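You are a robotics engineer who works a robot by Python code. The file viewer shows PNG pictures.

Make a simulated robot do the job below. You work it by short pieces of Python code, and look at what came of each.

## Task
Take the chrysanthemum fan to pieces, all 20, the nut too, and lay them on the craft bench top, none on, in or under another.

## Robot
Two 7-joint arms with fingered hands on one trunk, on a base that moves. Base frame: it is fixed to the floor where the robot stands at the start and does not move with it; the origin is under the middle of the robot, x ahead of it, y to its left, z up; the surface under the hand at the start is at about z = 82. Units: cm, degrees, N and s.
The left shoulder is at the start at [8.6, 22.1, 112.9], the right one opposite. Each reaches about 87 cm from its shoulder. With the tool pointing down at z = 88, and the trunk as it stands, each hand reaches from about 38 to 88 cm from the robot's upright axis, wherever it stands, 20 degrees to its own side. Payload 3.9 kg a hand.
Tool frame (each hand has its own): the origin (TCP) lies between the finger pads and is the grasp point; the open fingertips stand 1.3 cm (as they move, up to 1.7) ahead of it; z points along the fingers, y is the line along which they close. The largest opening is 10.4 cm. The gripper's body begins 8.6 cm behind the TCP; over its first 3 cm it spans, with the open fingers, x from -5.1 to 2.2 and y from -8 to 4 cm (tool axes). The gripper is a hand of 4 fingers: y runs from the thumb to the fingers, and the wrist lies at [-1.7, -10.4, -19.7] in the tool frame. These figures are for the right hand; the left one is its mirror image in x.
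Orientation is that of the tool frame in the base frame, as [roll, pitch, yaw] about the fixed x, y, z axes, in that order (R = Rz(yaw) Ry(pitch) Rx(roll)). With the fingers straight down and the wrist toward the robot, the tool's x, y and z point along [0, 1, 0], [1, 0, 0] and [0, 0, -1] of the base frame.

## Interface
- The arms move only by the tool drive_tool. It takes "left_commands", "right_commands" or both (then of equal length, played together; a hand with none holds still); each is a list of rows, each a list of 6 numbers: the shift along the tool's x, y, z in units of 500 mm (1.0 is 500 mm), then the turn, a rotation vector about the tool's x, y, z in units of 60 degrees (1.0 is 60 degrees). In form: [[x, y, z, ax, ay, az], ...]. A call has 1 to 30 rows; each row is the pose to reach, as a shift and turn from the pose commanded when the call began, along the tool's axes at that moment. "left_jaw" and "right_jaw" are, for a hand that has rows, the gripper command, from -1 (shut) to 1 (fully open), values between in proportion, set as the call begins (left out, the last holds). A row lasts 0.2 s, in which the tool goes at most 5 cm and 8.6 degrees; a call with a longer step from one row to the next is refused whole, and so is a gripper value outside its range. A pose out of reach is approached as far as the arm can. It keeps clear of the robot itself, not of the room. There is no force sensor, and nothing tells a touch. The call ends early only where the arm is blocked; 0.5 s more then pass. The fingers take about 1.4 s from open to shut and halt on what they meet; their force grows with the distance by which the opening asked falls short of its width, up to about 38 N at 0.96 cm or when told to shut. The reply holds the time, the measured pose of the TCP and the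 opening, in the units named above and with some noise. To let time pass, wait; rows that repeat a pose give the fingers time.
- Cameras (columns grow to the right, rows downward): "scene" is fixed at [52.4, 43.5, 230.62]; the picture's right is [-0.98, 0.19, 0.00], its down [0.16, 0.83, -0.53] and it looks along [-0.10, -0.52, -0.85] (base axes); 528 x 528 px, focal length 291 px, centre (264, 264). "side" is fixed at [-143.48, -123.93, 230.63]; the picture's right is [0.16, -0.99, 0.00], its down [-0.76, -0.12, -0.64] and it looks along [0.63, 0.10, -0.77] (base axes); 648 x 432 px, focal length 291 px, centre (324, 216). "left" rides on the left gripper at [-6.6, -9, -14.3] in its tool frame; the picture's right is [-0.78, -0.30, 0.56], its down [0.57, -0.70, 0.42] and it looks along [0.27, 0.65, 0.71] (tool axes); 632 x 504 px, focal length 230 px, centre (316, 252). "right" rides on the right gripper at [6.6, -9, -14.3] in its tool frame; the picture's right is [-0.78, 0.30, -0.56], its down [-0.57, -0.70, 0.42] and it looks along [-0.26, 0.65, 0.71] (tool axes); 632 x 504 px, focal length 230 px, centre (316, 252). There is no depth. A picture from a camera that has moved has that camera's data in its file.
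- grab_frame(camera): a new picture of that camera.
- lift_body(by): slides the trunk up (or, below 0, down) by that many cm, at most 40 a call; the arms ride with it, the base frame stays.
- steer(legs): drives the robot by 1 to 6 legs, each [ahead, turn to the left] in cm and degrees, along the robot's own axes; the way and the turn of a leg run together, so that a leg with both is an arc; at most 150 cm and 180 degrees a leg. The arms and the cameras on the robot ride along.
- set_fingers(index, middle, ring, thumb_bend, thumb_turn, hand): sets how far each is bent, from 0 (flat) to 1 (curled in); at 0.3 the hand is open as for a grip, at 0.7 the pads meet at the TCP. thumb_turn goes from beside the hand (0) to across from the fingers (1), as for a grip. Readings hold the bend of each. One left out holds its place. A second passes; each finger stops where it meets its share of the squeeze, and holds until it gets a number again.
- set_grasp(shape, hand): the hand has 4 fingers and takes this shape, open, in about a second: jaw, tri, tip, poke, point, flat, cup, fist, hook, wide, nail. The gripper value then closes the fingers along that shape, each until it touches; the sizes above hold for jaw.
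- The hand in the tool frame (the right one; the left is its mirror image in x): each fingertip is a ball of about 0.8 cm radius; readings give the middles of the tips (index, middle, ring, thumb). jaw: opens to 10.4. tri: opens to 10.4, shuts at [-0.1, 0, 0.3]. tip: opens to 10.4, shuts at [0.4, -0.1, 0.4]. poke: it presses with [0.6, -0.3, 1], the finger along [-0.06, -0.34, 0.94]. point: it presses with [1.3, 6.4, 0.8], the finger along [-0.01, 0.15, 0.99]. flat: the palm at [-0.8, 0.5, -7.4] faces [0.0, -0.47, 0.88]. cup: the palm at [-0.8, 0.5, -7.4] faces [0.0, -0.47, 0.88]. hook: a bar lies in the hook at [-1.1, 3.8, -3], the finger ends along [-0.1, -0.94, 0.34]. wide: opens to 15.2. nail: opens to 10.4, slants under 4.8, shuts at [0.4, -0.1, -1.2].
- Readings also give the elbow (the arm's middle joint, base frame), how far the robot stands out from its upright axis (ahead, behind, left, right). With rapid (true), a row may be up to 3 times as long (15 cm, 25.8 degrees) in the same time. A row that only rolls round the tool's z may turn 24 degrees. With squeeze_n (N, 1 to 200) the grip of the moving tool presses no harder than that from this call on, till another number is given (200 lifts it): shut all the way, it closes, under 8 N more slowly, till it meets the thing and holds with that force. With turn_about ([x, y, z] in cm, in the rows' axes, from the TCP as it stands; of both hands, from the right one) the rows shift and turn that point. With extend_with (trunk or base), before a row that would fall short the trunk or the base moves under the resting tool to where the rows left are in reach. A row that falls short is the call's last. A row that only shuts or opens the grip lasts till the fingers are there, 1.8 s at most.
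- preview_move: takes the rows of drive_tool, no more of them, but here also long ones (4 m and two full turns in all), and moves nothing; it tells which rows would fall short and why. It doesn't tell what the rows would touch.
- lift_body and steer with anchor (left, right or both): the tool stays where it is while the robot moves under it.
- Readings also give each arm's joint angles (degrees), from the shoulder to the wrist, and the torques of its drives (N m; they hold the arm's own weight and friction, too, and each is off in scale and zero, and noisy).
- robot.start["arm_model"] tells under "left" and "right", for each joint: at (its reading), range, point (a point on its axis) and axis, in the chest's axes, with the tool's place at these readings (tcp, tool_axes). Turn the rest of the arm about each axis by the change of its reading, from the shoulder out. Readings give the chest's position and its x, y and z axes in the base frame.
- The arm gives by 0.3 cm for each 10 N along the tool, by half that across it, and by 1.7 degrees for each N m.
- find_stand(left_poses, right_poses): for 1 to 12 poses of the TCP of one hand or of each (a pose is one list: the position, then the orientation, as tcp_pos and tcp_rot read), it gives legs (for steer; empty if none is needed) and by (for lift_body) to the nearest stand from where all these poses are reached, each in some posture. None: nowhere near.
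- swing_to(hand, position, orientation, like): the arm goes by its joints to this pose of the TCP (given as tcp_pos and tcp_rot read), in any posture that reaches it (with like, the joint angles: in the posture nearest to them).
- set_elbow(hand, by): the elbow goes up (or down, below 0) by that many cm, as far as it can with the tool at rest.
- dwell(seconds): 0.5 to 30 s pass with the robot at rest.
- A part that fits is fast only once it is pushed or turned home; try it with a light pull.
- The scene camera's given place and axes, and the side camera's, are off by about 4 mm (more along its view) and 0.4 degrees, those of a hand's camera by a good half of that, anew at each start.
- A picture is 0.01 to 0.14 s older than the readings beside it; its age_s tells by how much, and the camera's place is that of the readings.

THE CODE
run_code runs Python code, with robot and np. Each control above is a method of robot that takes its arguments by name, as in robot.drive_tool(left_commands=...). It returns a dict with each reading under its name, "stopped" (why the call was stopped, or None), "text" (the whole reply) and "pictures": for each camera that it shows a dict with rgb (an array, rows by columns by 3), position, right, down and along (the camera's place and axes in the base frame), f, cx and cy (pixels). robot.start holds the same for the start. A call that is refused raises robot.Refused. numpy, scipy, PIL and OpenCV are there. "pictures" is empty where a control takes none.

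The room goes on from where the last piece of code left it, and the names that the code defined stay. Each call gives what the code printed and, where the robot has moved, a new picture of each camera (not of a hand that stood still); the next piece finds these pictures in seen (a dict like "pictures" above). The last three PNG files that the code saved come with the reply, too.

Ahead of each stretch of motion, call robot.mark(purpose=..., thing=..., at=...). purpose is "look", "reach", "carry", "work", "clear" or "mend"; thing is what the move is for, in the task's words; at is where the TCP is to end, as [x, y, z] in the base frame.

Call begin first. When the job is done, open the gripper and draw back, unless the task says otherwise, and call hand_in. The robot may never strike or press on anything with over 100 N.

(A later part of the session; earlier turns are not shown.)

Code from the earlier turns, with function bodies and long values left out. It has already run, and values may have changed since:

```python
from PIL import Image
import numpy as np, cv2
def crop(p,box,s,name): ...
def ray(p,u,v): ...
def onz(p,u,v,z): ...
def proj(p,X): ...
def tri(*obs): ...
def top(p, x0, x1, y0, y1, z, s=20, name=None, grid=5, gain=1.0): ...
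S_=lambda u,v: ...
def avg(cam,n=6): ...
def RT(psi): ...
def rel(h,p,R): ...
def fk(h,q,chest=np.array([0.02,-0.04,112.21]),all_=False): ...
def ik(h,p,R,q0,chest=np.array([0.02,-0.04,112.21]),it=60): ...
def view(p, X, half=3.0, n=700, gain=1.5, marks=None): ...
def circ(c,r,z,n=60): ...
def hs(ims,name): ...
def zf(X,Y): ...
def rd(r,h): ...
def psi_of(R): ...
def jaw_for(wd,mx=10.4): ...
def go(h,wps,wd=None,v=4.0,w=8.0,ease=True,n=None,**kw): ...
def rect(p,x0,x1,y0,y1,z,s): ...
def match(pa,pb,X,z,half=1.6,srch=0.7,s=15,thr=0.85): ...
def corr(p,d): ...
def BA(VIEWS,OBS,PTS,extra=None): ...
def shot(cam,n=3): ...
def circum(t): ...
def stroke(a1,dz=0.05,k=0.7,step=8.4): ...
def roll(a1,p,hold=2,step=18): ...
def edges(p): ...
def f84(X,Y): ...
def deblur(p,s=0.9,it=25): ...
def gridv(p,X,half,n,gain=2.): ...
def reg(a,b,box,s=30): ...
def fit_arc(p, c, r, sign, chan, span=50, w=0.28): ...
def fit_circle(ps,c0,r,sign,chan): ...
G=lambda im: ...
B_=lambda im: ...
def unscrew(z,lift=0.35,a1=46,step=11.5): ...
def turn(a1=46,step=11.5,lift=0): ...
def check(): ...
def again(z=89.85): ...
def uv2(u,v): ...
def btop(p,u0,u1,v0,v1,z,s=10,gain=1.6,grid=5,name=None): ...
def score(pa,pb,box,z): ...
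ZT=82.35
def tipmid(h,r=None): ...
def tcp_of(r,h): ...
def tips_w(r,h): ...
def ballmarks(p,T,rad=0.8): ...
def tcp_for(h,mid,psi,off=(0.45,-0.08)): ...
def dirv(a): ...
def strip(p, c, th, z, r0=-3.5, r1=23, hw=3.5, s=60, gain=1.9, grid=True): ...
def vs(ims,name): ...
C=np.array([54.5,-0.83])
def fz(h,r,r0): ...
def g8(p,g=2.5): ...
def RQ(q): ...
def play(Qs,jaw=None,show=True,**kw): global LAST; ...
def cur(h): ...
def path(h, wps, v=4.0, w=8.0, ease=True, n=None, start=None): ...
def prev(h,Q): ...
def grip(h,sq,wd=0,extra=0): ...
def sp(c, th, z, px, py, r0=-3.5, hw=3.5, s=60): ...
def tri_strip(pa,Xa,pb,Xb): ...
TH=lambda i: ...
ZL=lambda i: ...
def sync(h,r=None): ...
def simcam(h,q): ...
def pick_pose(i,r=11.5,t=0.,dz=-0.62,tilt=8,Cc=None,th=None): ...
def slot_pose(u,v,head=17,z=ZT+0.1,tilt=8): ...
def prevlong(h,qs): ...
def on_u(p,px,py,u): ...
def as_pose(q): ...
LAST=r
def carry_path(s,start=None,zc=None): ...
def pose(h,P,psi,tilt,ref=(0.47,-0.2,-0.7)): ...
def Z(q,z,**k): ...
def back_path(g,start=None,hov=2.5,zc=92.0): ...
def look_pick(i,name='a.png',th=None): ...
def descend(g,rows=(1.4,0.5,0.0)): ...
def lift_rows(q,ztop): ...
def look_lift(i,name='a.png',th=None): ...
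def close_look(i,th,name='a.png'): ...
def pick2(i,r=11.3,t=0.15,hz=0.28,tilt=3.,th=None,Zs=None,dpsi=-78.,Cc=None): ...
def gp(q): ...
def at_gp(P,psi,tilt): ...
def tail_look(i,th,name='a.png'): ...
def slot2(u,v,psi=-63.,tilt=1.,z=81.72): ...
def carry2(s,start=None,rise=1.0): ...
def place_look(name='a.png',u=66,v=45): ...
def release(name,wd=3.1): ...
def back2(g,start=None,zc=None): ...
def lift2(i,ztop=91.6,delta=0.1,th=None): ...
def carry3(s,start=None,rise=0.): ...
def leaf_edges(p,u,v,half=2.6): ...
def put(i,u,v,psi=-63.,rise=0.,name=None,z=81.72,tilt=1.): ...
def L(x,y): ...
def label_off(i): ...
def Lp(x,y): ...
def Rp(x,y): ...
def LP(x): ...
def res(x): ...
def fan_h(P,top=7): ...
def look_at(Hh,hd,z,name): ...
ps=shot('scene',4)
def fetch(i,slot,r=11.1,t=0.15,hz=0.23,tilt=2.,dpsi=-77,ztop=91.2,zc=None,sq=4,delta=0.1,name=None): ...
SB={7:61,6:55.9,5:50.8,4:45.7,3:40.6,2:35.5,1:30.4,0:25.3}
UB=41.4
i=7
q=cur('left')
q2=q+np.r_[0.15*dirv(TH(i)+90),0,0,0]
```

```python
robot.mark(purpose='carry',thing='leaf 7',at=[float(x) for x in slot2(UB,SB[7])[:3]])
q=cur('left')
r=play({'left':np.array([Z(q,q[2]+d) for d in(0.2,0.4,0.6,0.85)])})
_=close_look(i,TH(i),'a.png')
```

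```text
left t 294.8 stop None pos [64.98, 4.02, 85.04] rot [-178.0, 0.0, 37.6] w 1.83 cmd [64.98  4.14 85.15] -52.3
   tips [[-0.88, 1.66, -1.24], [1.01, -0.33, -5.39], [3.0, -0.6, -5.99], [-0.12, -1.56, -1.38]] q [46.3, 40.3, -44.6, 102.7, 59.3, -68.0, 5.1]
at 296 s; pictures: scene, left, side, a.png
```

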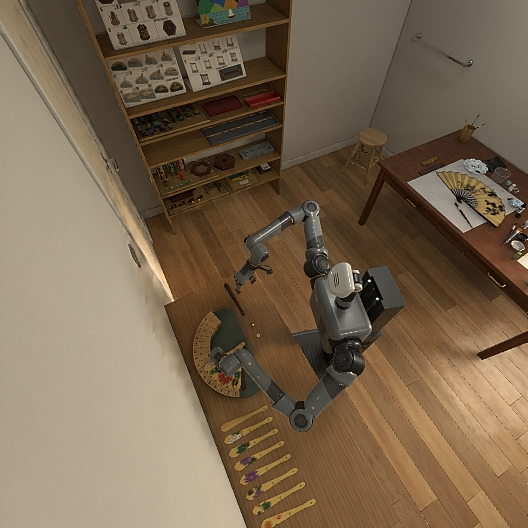

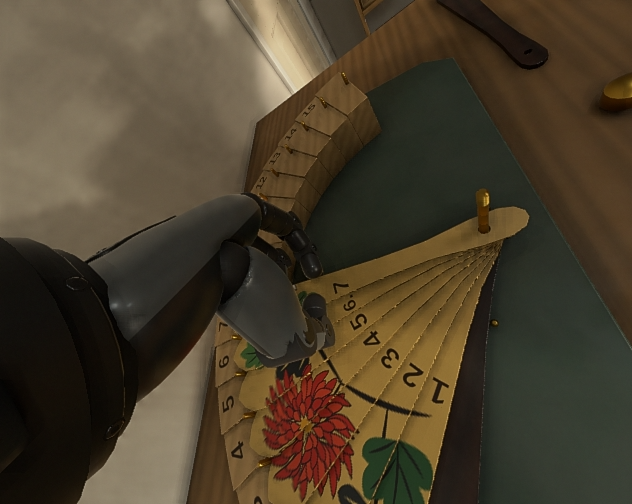

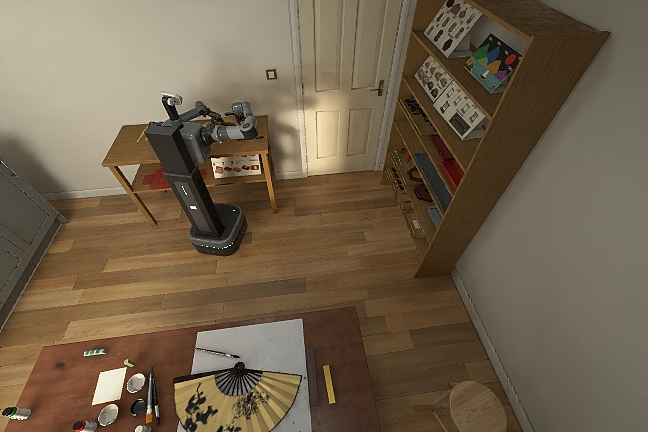

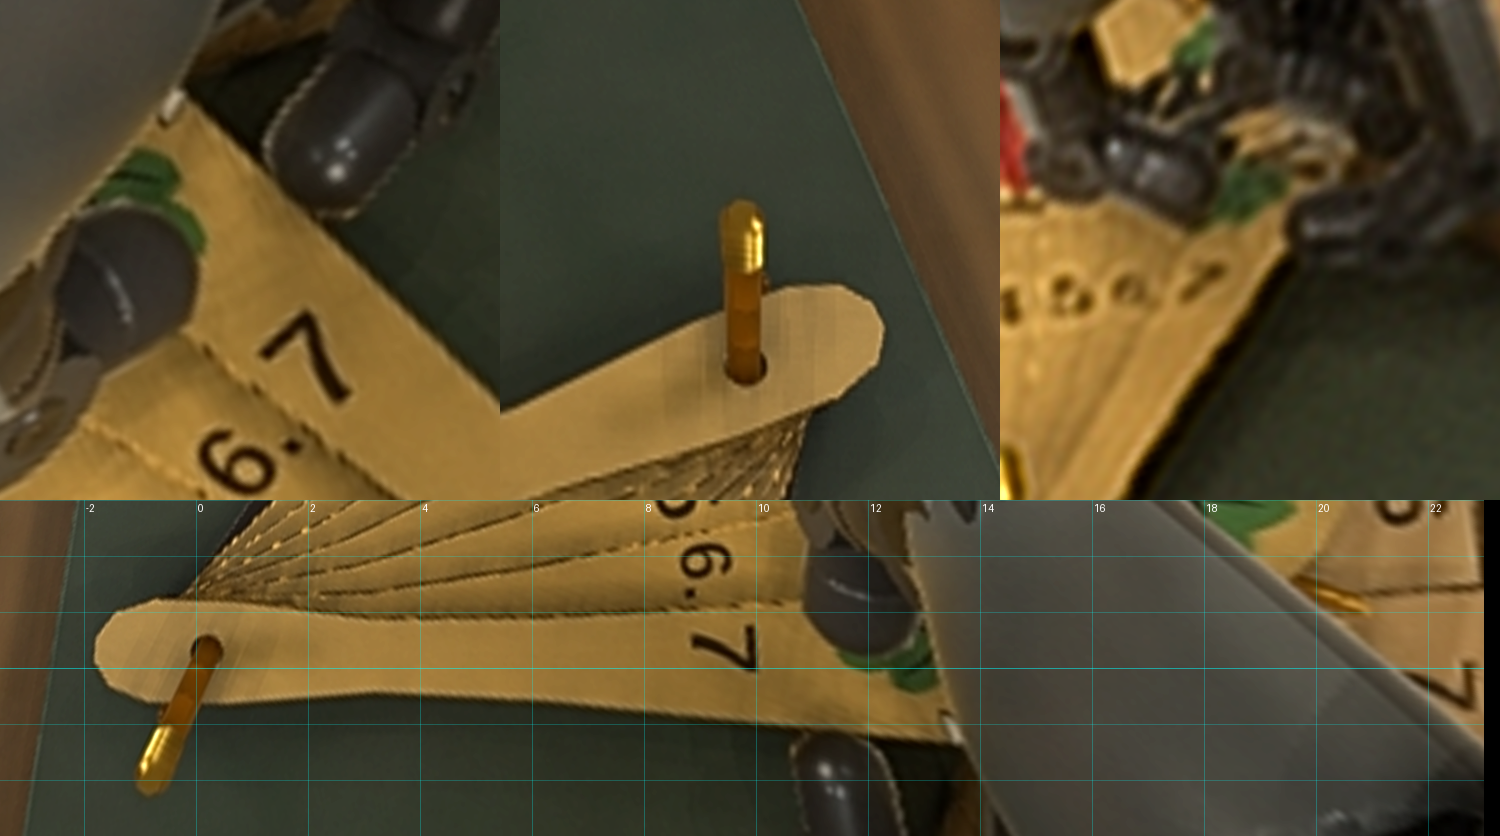

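```python
g=pick2(7,r=11.1,t=-0.12,hz=0.26,tilt=2.,dpsi=-77)
robot.mark(purpose='mend',thing='leaf 7',at=[float(x) for x in g[:3]])
q=cur('left')
Q=np.array([Z(q,q[2]-0.2),Z(q,q[2]-0.25),Z((q+g)/2,q[2]-0.25),Z(g,g[2]+0.45),g])
r=play({'left':Q},{'left':jaw_for(3.25)})
_=close_look(i,TH(i),'a.png')
r=grip('left',4,wd=0)
_=close_look(i,TH(i),'b.png')
```

```text
left t 298.2 stop None pos [65.2, 3.89, 84.75] rot [-178.1, -0.1, 37.7] w 3.34 cmd [65.16  3.76 84.33] -52.3
   tips [[-0.95, 2.29, -1.17], [1.15, -0.43, -4.53], [3.02, -0.68, -5.4], [-0.1, -2.51, -1.34]] q [46.4, 39.5, -45.1, 101.7, 58.7, -67.4, 5.0]
left t 299.9 stop None pos [65.31, 3.75, 84.73] rot [-178.2, -0.2, 37.7] w 1.67 cmd [65.16  3.76 84.33] -52.3
   tips [[-0.79, 1.23, -1.23], [1.11, -0.37, -5.1], [2.97, -0.71, -5.9], [-0.03, -1.91, -1.47]] q [46.4, 39.5, -45.1, 101.7, 58.7, -67.3, 5.0]
at 300 s; pictures: scene, left, side, a.png, b.png
```

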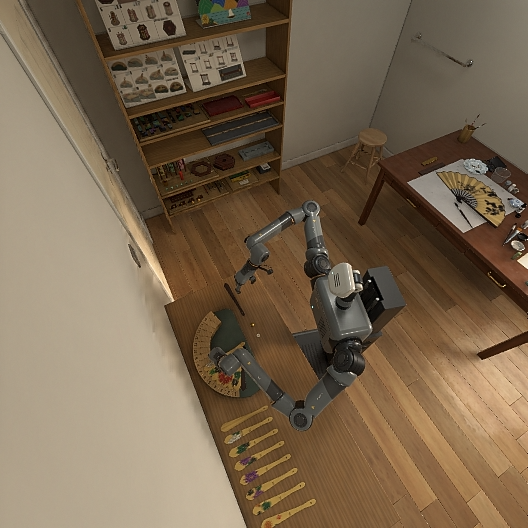

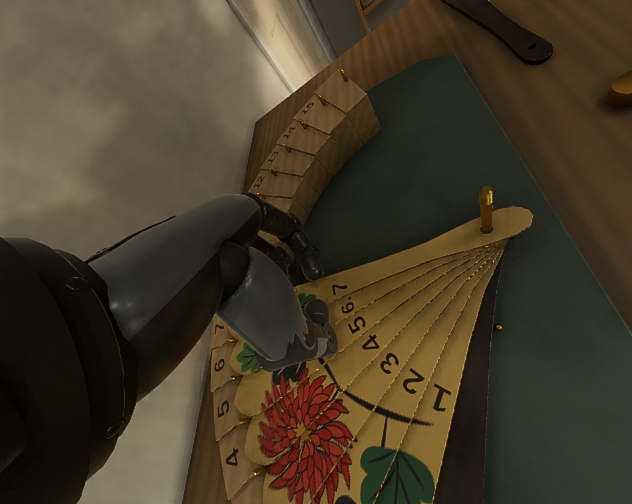

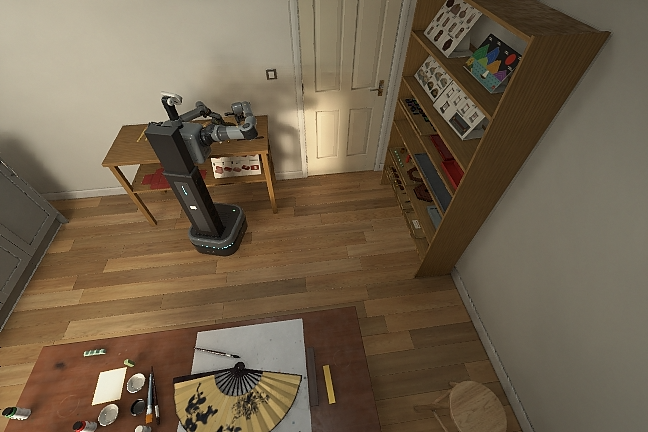

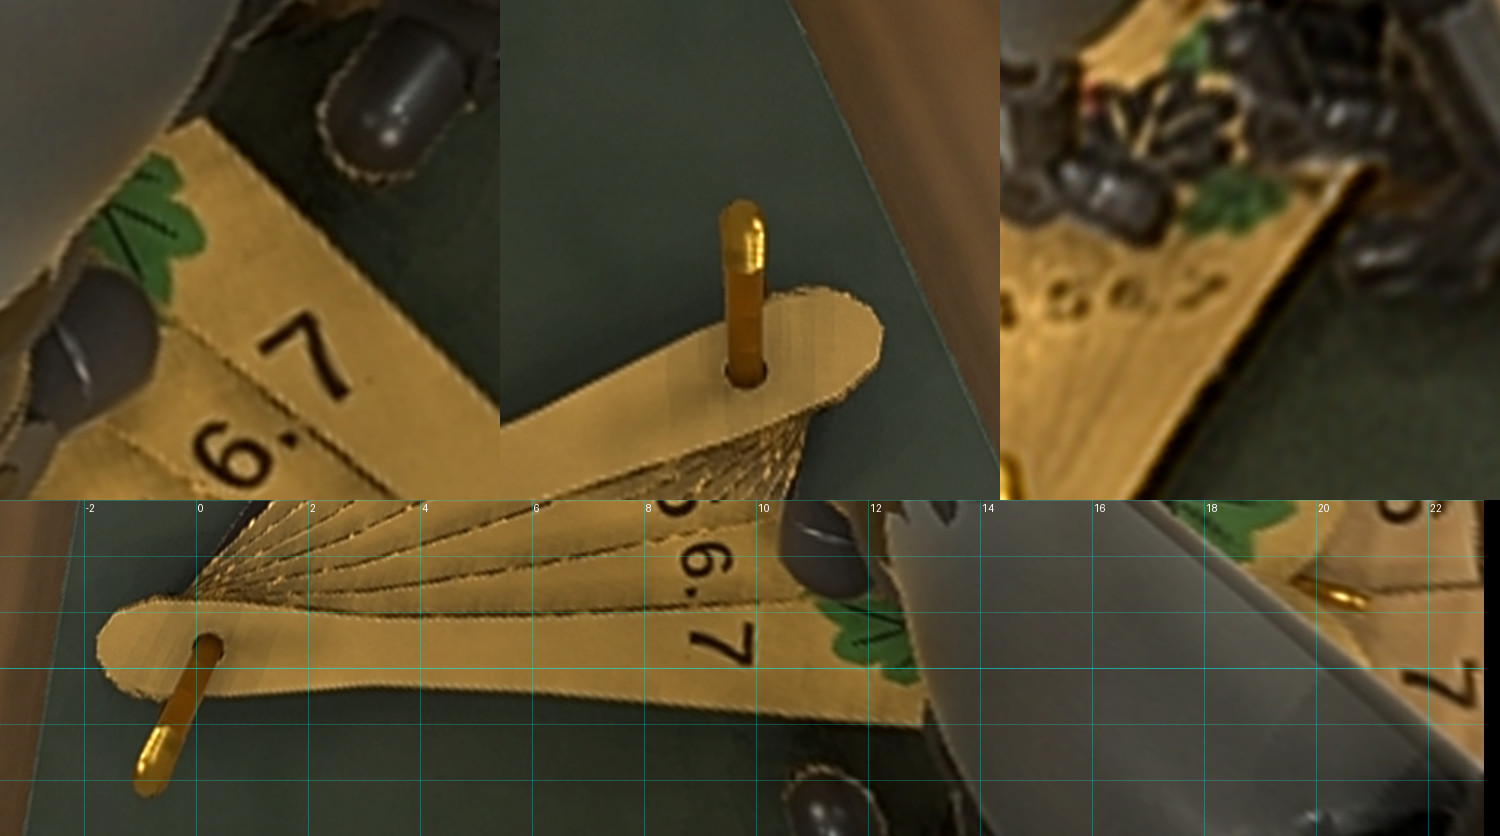

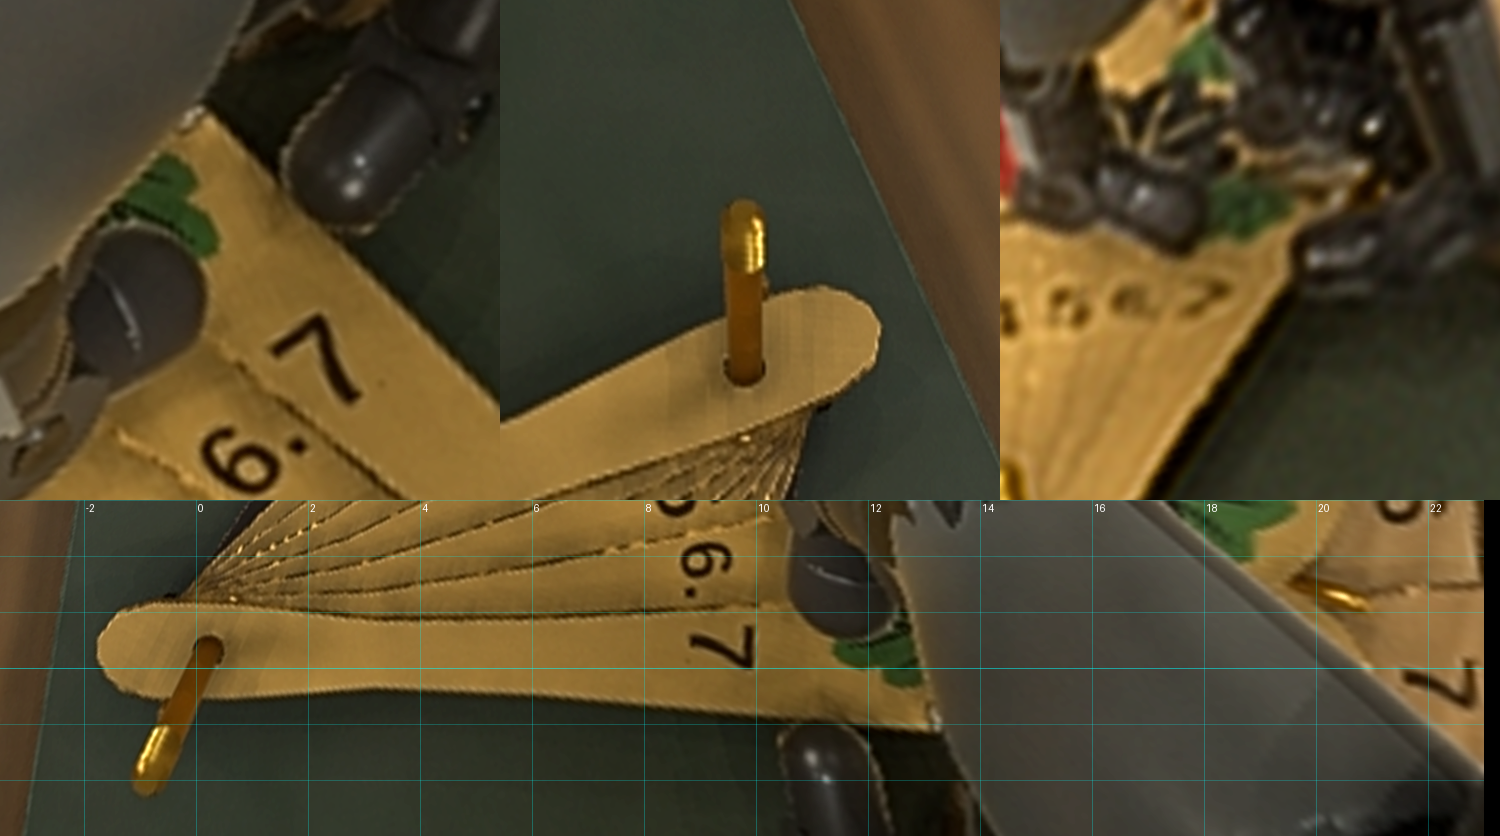

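```python
robot.mark(purpose='carry',thing='leaf 7',at=[float(x) for x in slot2(UB,SB[7])[:3]])
q=cur('left')
r=play({'left':np.array([Z(q,q[2]+d) for d in(0.05,0.25,0.55,0.95)])})
_=close_look(i,TH(i),'a.png')
```

```text
left t 301.2 stop None pos [64.99, 3.83, 85.31] rot [-178.1, 0.0, 37.6] w 1.55 cmd [65.16  3.76 85.28] -52.3
   tips [[-0.79, 1.23, -1.23], [1.08, -0.3, -5.29], [3.0, -0.59, -6.15], [-0.04, -1.89, -1.28]] q [46.8, 39.8, -44.7, 102.2, 59.2, -68.1, 5.2]
at 301 s; pictures: scene, left, side, a.png
```

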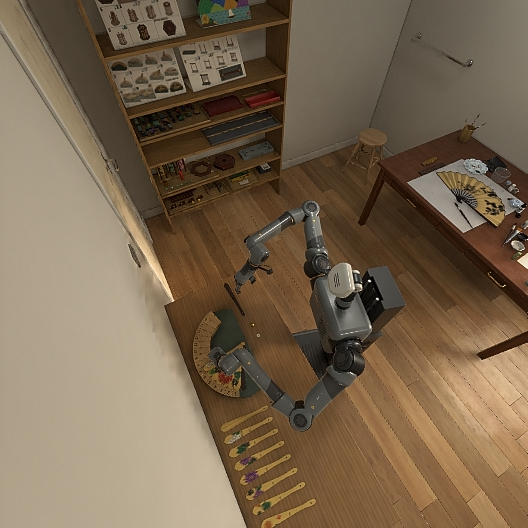

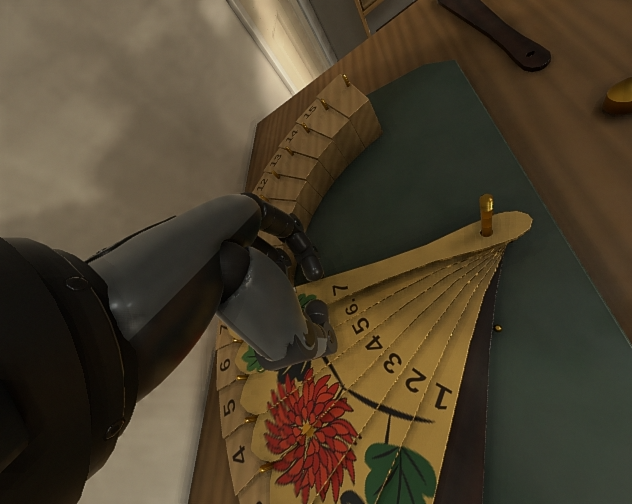

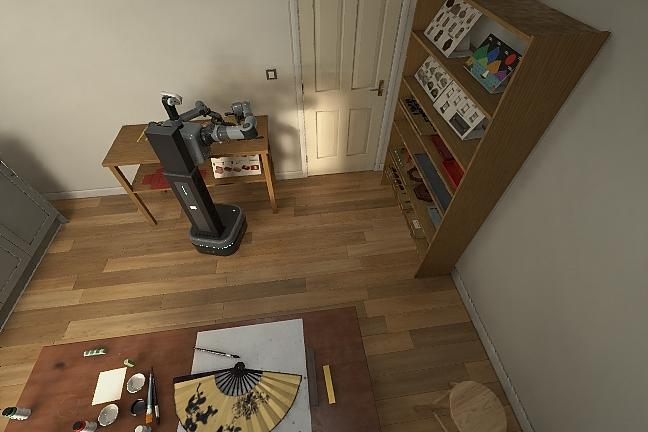

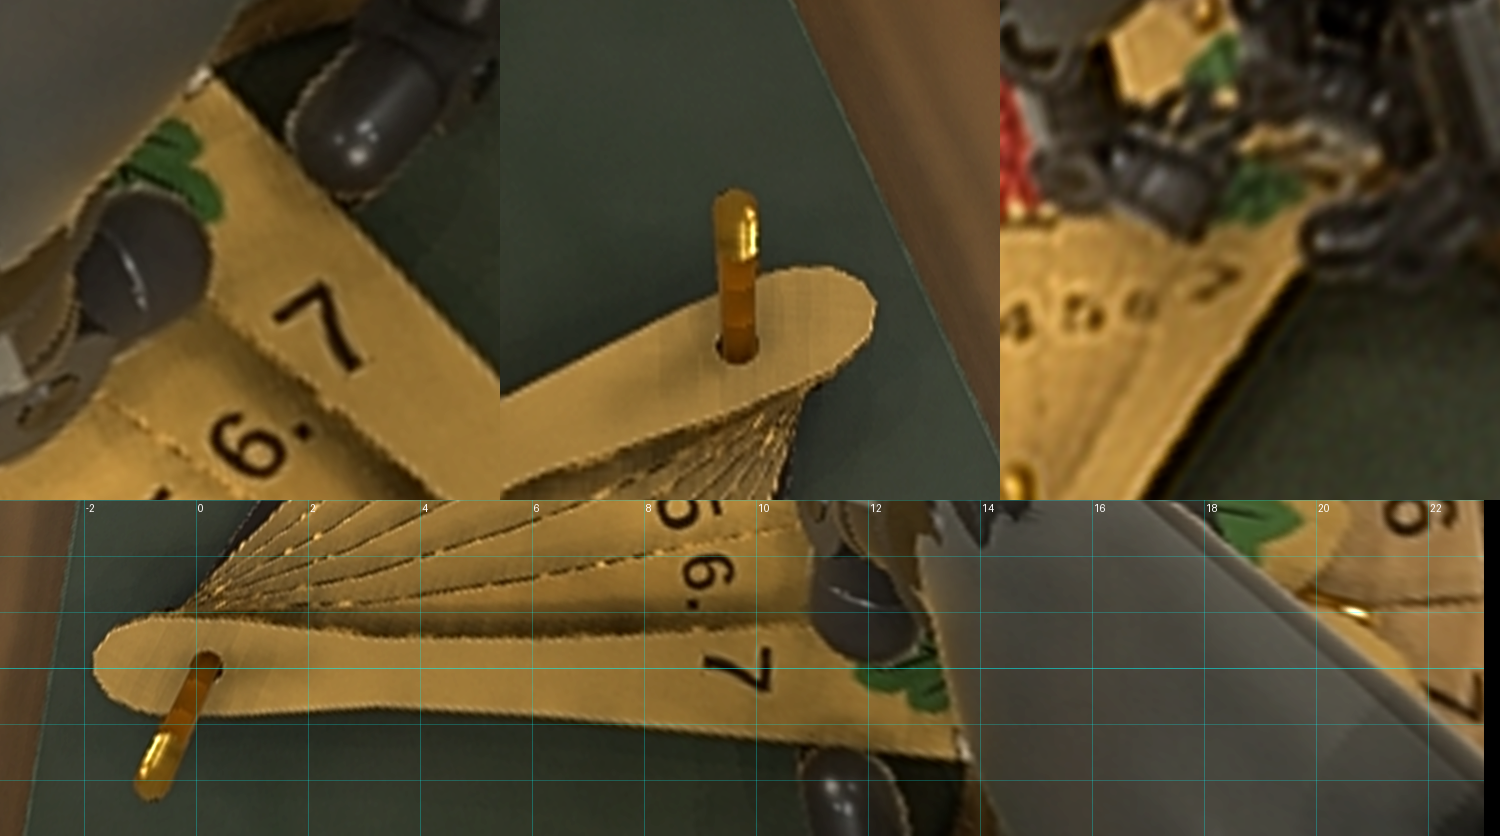

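```python
def lift3(i,ztop=91.2,delta=0.1,th=None,step=0.85):
    th=TH(i) if th is None else th
    q=cur('left');e=np.r_[-dirv(th),0,0,0];n=int(np.ceil((ztop-q[2]-0.6)/step))
    zs=np.linspace(q[2]+0.6,ztop,n+1)
    return np.array([Z(q,z)+e*delta*min(1,(z-q[2])/1.3) for z in zs])
r=play({'left':lift3(7)})
_=tail_look(7,TH(7))
```

```text
left t 303.3 stop None pos [65.03, 3.75, 91.02] rot [-178.2, 0.0, 37.6] w 1.55 cmd [65.07  3.72 91.2 ] -52.3
   tips [[-0.79, 1.23, -1.23], [1.08, -0.3, -5.29], [3.0, -0.59, -6.15], [-0.04, -1.89, -1.28]] q [51.0, 41.2, -41.1, 104.8, 63.3, -74.0, 7.3]
at 303 s; pictures: scene, left, side, a.png
```

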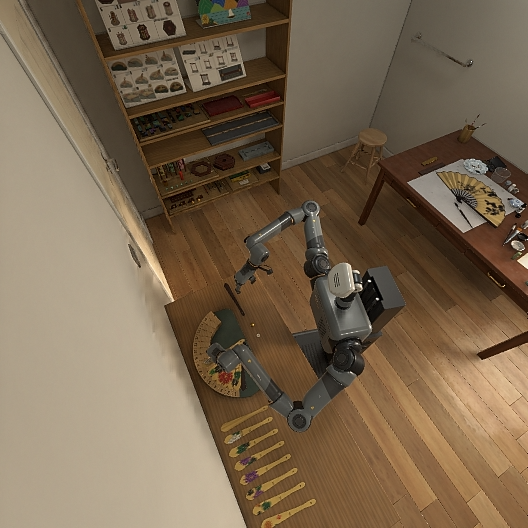

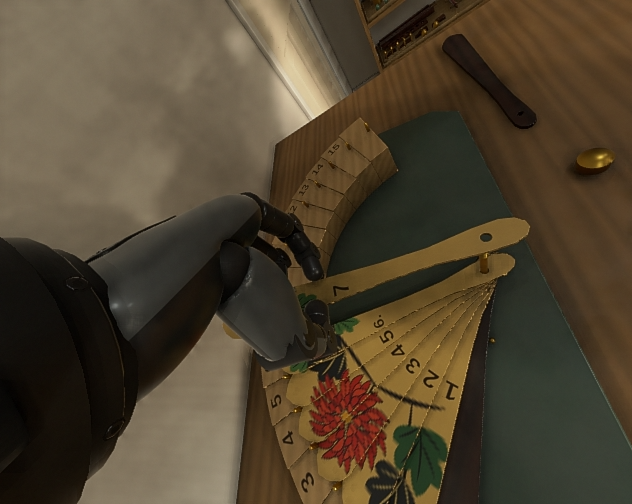

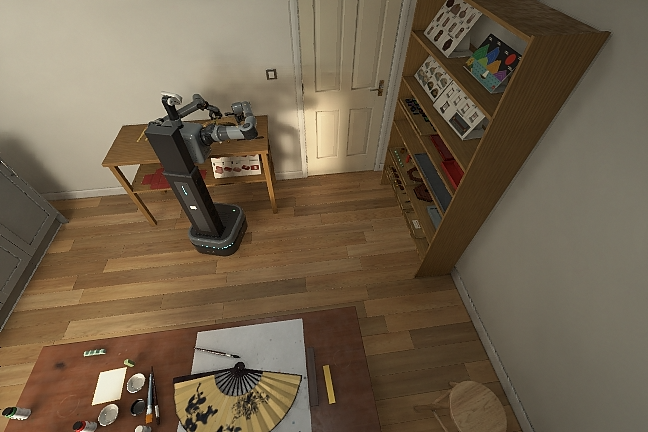

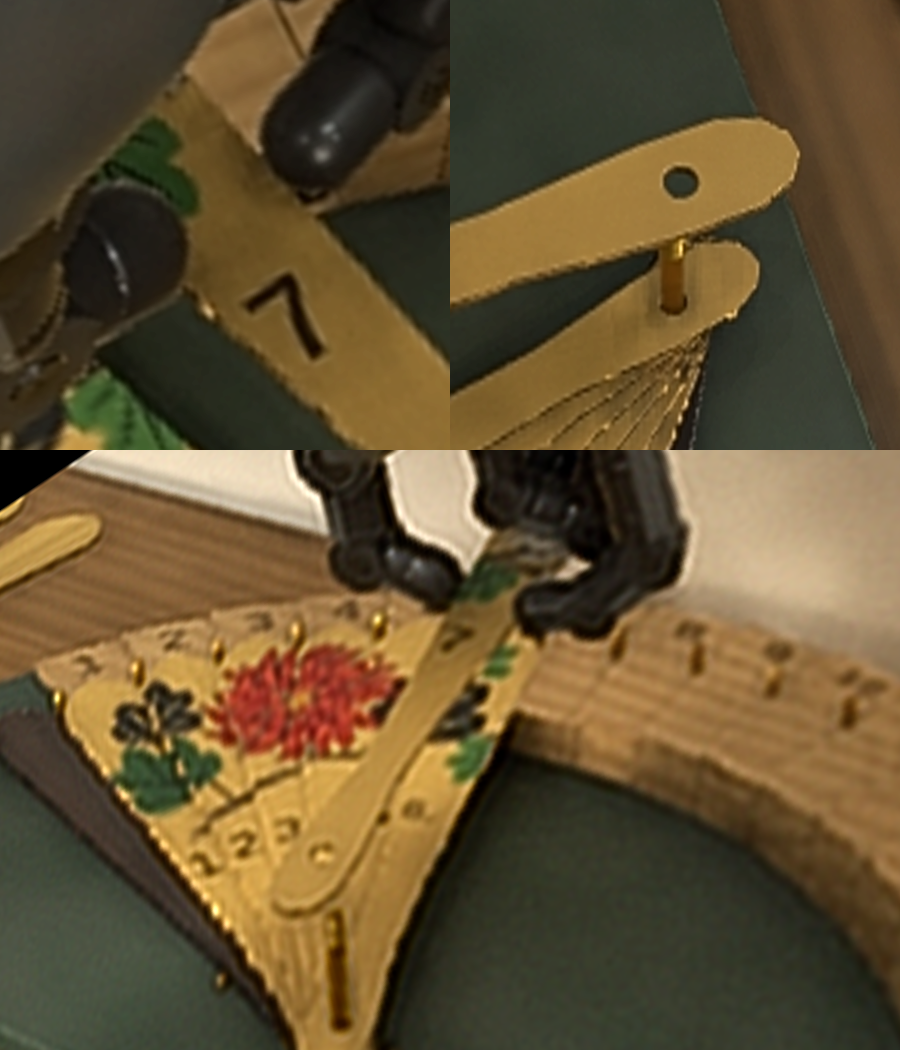

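```python
print(put(7,UB,SB[7]))
p=shot('left',3);btop(p,20,60,40,78,ZT,s=18,gain=1.3,name='a.png')
```

```text
left t 308.7 stop None pos [22.23, 70.44, 81.78] rot [-179.2, 0.0, 27.2] w 1.42 cmd [22.29 70.39 81.72] -63.0
   tips [[-0.81, 1.23, -1.06], [1.08, -0.3, -5.29], [3.0, -0.59, -6.15], [-0.08, -1.9, -1.38]] q [-39.0, 70.1, 43.2, 64.9, 110.9, -102.0, -107.7]
left t 310.9 stop None pos [22.16, 70.36, 84.28] rot [-179.1, -0.1, 27.2] w 3.09 cmd [22.29 70.39 84.32] -63.0
   tips [[-0.93, 2.24, -1.1], [1.18, -0.36, -4.65], [2.92, -0.76, -5.38], [-0.09, -2.53, -1.3]] q [-41.2, 70.8, 47.2, 66.4, 111.7, -104.0, -105.7]
edges [61.39  1.62] [61.36  1.6 ]
True
at 311 s; pictures: scene, left, side, b.png, a.png
```

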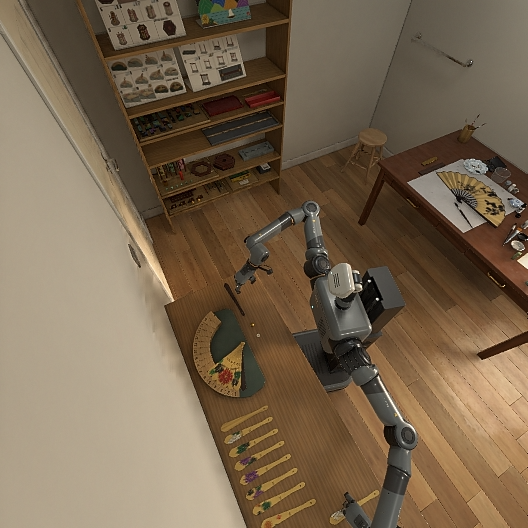

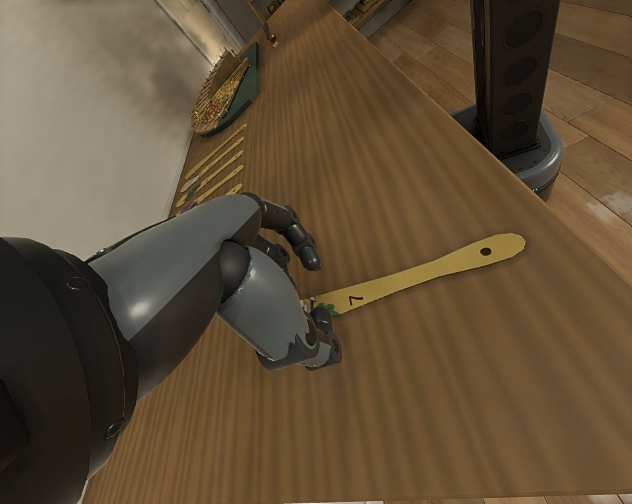

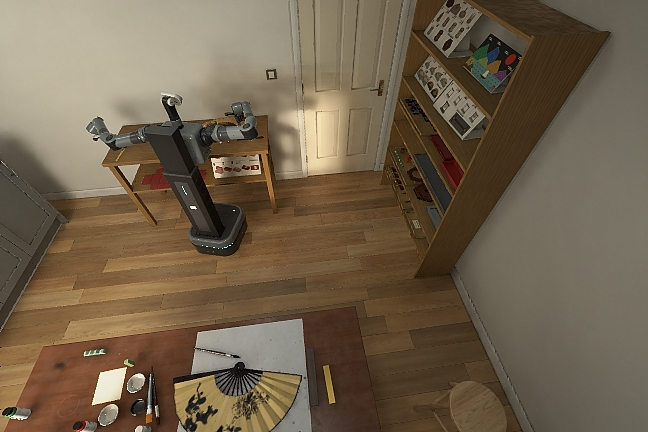

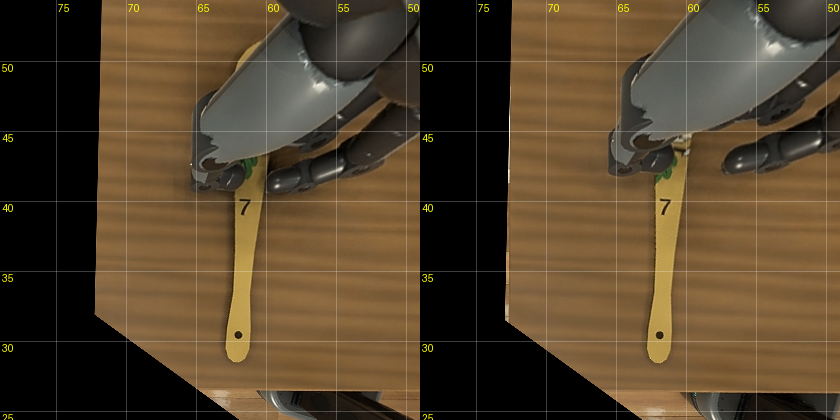

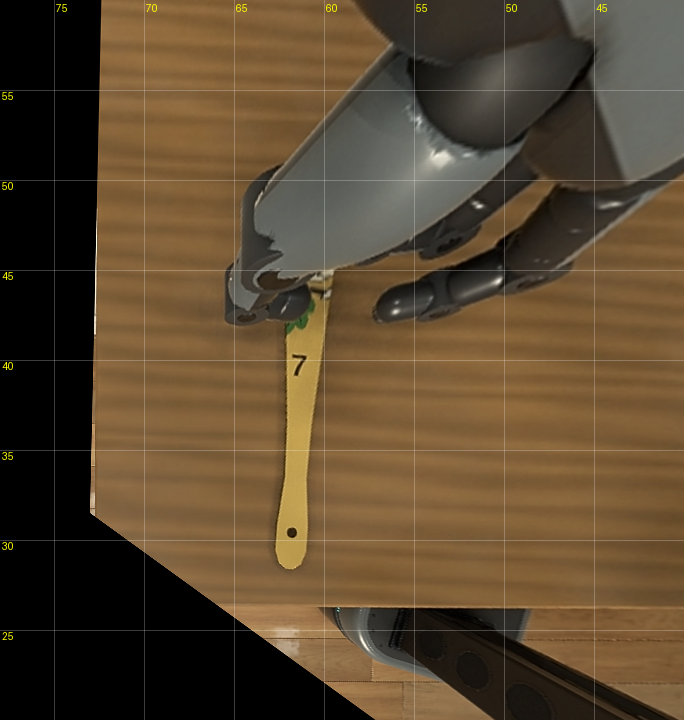

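```python
def fetch(i,slot,r=11.1,t=-0.08,hz=0.26,tilt=2.,dpsi=-77,ztop=91.0,zc=None,sq=4,delta=0.1,name=None):
    name=name or f'leaf {i}'
    g=pick2(i,r=r,t=t,hz=hz,tilt=tilt,dpsi=dpsi);Q=back2(g,zc=zc or g[2]+4.8);tx=prev('left',Q);assert 'every row' in tx,tx
    robot.mark(purpose='reach',thing=name,at=[float(x) for x in g[:3]])
    r=play({'left':Q});assert not r['stopped']
    r=grip('left',sq,wd=0)
    p=shot('left',2);s=strip(p,C,TH(i),ZL(i),s=34,gain=1.5,hw=3)
    if not(1.4<r['left_gripper_width']<1.76 and r['left_fingertips'][0][1]<1.47):
        close_look(i,TH(i),'a.png');print('odd grip');return
    robot.mark(purpose='carry',thing=name,at=[float(x) for x in slot2(*slot)[:3]])
    q=cur('left');e=np.r_[-dirv(TH(i)),0,0,0]
    zs=np.r_[q[2]+np.array([0.1,0.35,0.8]),np.linspace(q[2]+1.45,ztop,int(np.ceil((ztop-q[2]-1.45)/0.85))+1)]
    r=play({'left':np.array([Z(q,z)+e*delta*np.clip((z-q[2]-0.8)/1.3,0,1) for z in zs])})
    tail_look(i,TH(i));vs([s,Image.open('a.png')],'a.png')
fetch(6,(UB,SB[6]))
```

```text
left t 315.7 stop None pos [64.35, 5.31, 84.47] rot [-178.1, 0.0, 46.1] w 3.12 cmd [64.34  5.32 84.08] -43.8
   tips [[-0.87, 2.31, -1.05], [1.18, -0.36, -4.65], [2.92, -0.76, -5.38], [-0.12, -2.38, -1.4]] q [47.1, 45.9, -50.3, 106.9, 55.2, -64.0, 18.3]
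left t 317.2 stop None pos [64.37, 5.28, 84.49] rot [-178.1, 0.0, 45.9] w 1.67 cmd [64.34  5.32 84.08] -43.8
   tips [[-0.82, 1.32, -1.15], [1.07, -0.38, -5.03], [2.94, -0.68, -5.89], [-0.11, -1.85, -1.39]] q [47.1, 45.9, -50.3, 106.9, 55.2, -64.0, 18.3]
left t 319.8 stop None pos [64.31, 5.34, 91.05] rot [-177.9, 0.0, 46.1] w 1.58 cmd [64.26  5.26 91.  ] -43.8
   tips [[-0.82, 1.32, -1.15], [1.14, -0.44, -5.33], [3.05, -0.63, -6.12], [-0.1, -1.93, -1.35]] q [52.0, 47.6, -45.8, 109.7, 61.2, -70.8, 19.4]
at 320 s; pictures: scene, left, side, a.png
```

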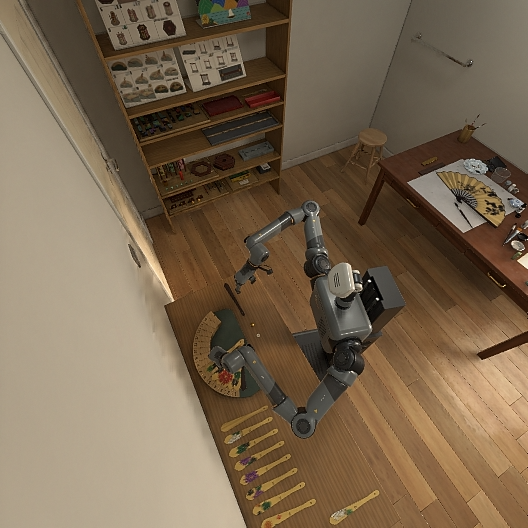

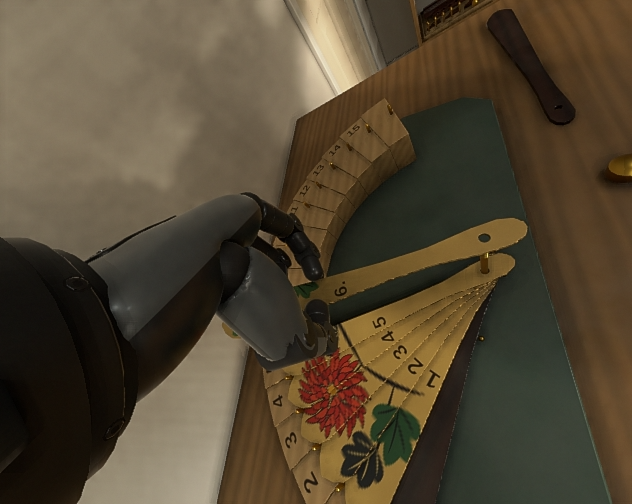

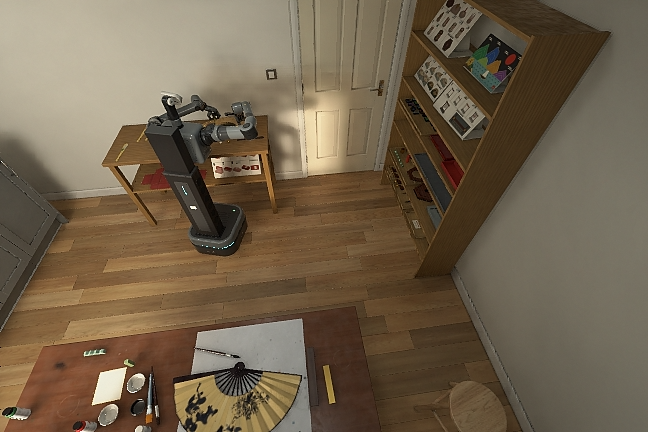

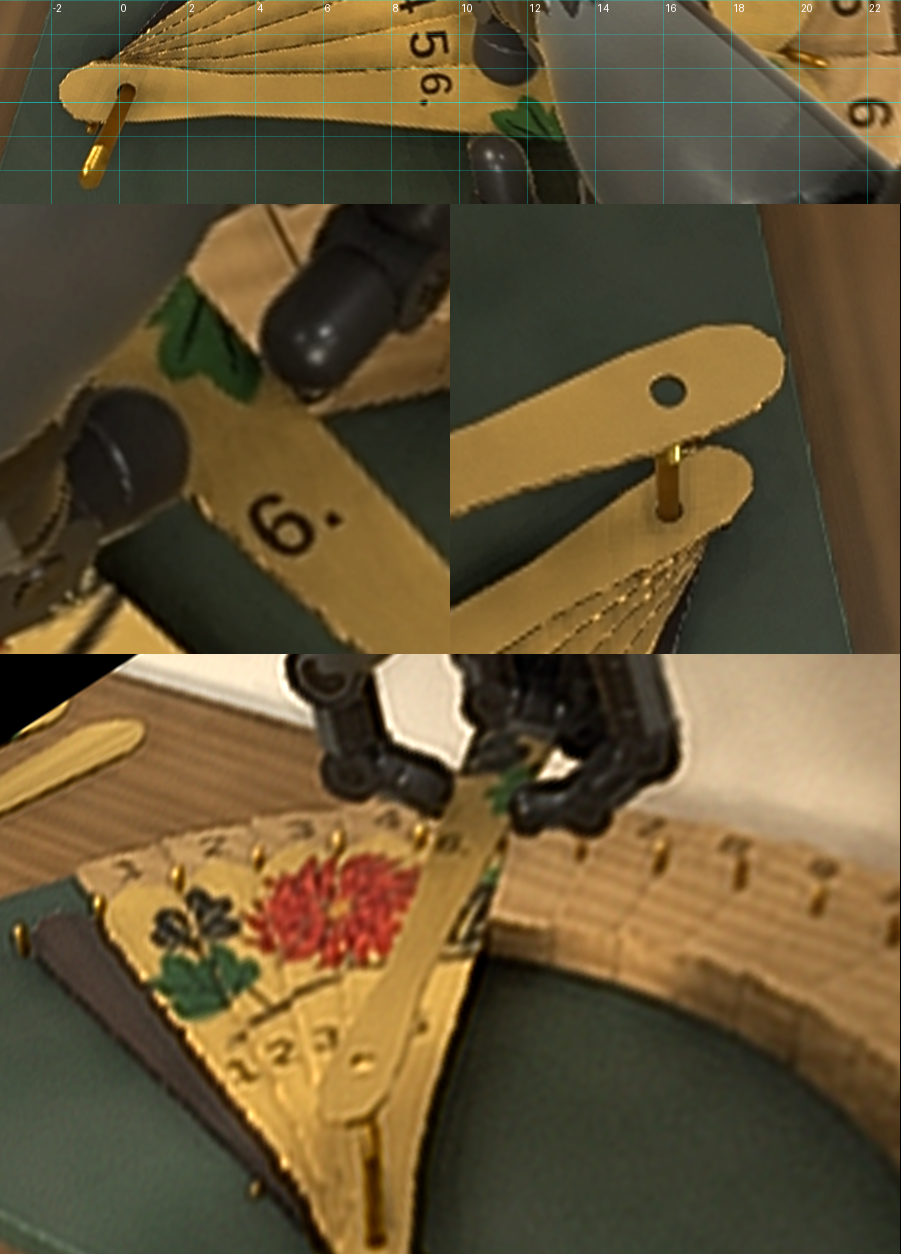

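```python
if put(6,UB,SB[6]): fetch(5,(UB,SB[5]))
```

```text
left t 325.0 stop None pos [23.77, 65.46, 81.71] rot [-179.2, 0.1, 27.1] w 0.02 cmd [23.78 65.51 81.72] -63.0
   tips [[-0.72, 0.27, -1.19], [1.07, -0.3, -5.27], [3.05, -0.63, -6.12], [-0.15, -0.75, -1.28]] q [-41.9, 60.5, 49.2, 83.0, 106.9, -100.9, -97.6]
left t 327.0 stop None pos [23.69, 65.4, 84.51] rot [-179.0, 0.0, 27.2] w 3.13 cmd [23.78 65.51 84.32] -63.0
   tips [[-0.9, 2.38, -1.23], [1.16, -0.46, -4.61], [2.96, -0.67, -5.47], [-0.19, -2.38, -1.28]] q [-43.3, 61.3, 53.0, 84.5, 108.2, -103.3, -95.2]
edges [58.05  1.74] [57.52  2.8 ]
at 327 s; pictures: scene, left, side, b.png
```

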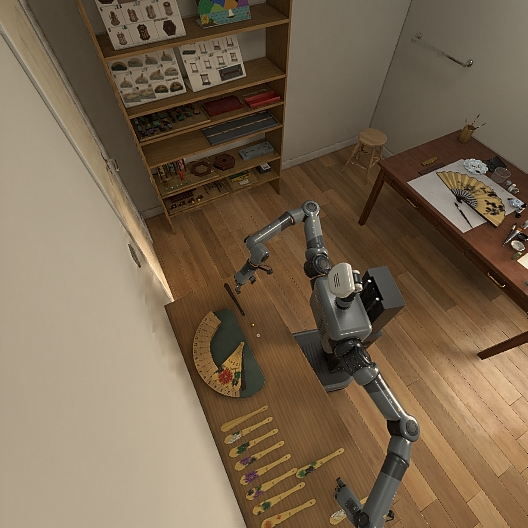

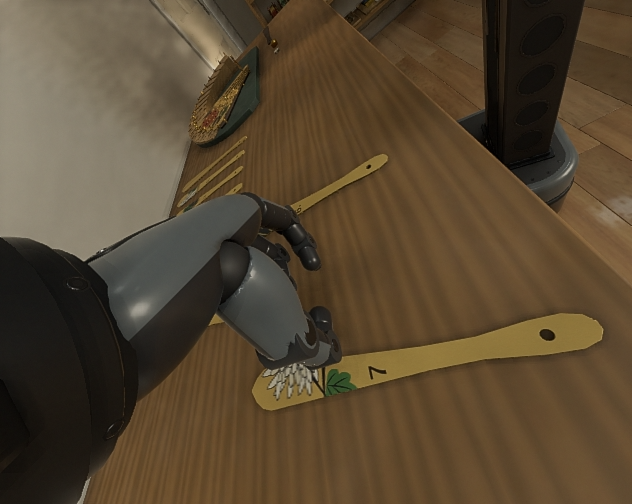

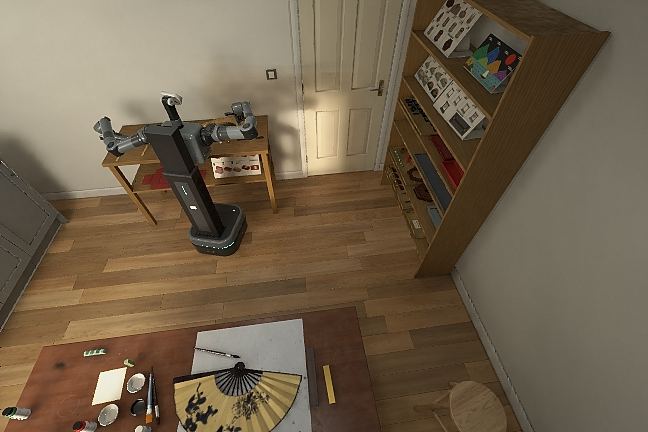

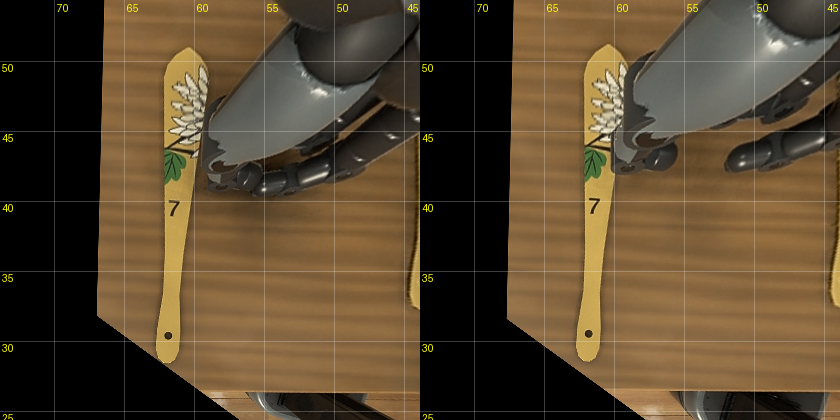

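```python
ps=shot('scene',8);p=shot('left',5);pr=shot('right',6)
a=btop(deblur(ps,0.6,10),24,80,20,66,ZT+0.2,s=16,gain=1.4);b=btop(p,24,80,20,66,ZT+0.2,s=16,gain=1.3)
hs([np.array(a),np.array(b)],'a.png')
```

```text
at 327 s; pictures: a.png
```

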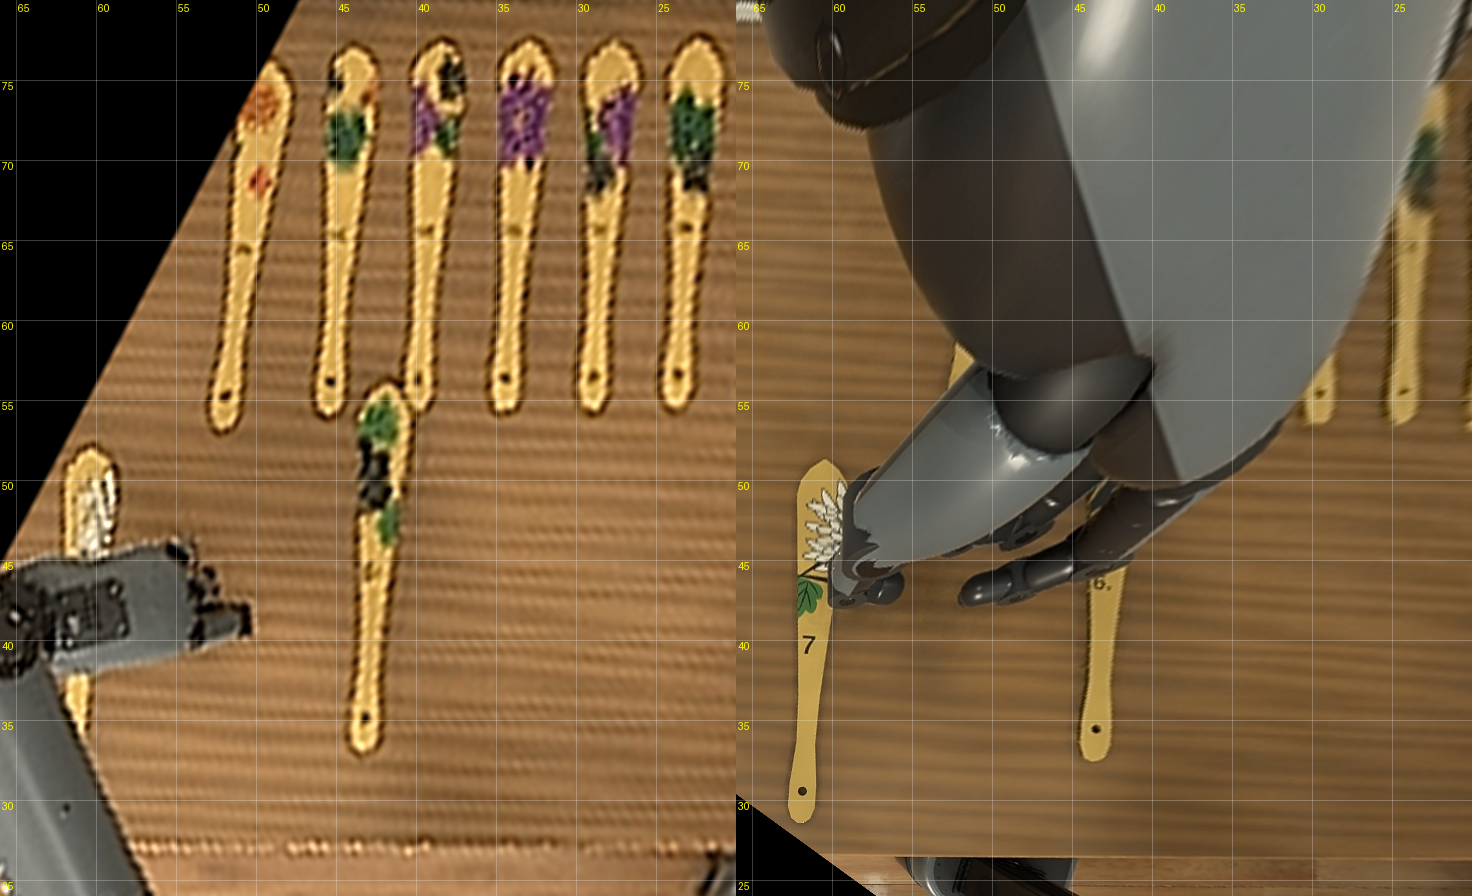

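```python
g=slot2(45.7,42.6,-63.3,1.,81.46)
robot.mark(purpose='mend',thing='leaf 6',at=[float(x) for x in g[:3]])
q=cur('left')
Q=path('left',[tuple(Z(q+(g-q)*0.85,84.2))+(3.5,),tuple(Z(g,83.0))+(1.8,),tuple(Z(g,81.9))+(1.1,),tuple(g)+(0.6,)]);tx=prev('left',Q);assert 'every row' in tx,tx
r=play({'left':Q})
p=shot('left',3);a=np.array(btop(p,30,60,30,55,ZT+0.24,s=20,gain=1.3));print(leaf_edges(p,45.7-3.3,43.0))
r=grip('left',4,wd=0)
p=shot('left',3);X=tips_w(LAST,'left')[[0,3]].mean(0)-[0,0,0.6]
hs([a,view(p,X,3.0,600,gain=1.3)['rgb']],'a.png')
```

```text
left t 328.9 stop None pos [31.68, 53.92, 81.54] rot [-179.0, 0.2, 26.5] w 3.14 cmd [31.78 54.05 81.46] -63.3
   tips [[-0.93, 2.2, -1.18], [1.16, -0.46, -4.61], [2.96, -0.67, -5.47], [-0.19, -2.38, -1.28]] q [-42.1, 56.8, 43.8, 107.8, 105.6, -90.0, -78.2]
(np.float64(42.94000000000026), np.float64(1.72))
left t 330.0 stop None pos [31.72, 53.93, 81.53] rot [-179.0, 0.2, 26.5] w 1.89 cmd [31.78 54.05 81.46] -63.3
   tips [[-0.71, 1.45, -1.27], [1.16, -0.46, -4.61], [2.96, -0.67, -5.47], [-0.07, -1.87, -1.28]] q [-42.1, 56.8, 43.8, 107.8, 105.6, -90.0, -78.2]
at 330 s; pictures: scene, left, side, a.png
```

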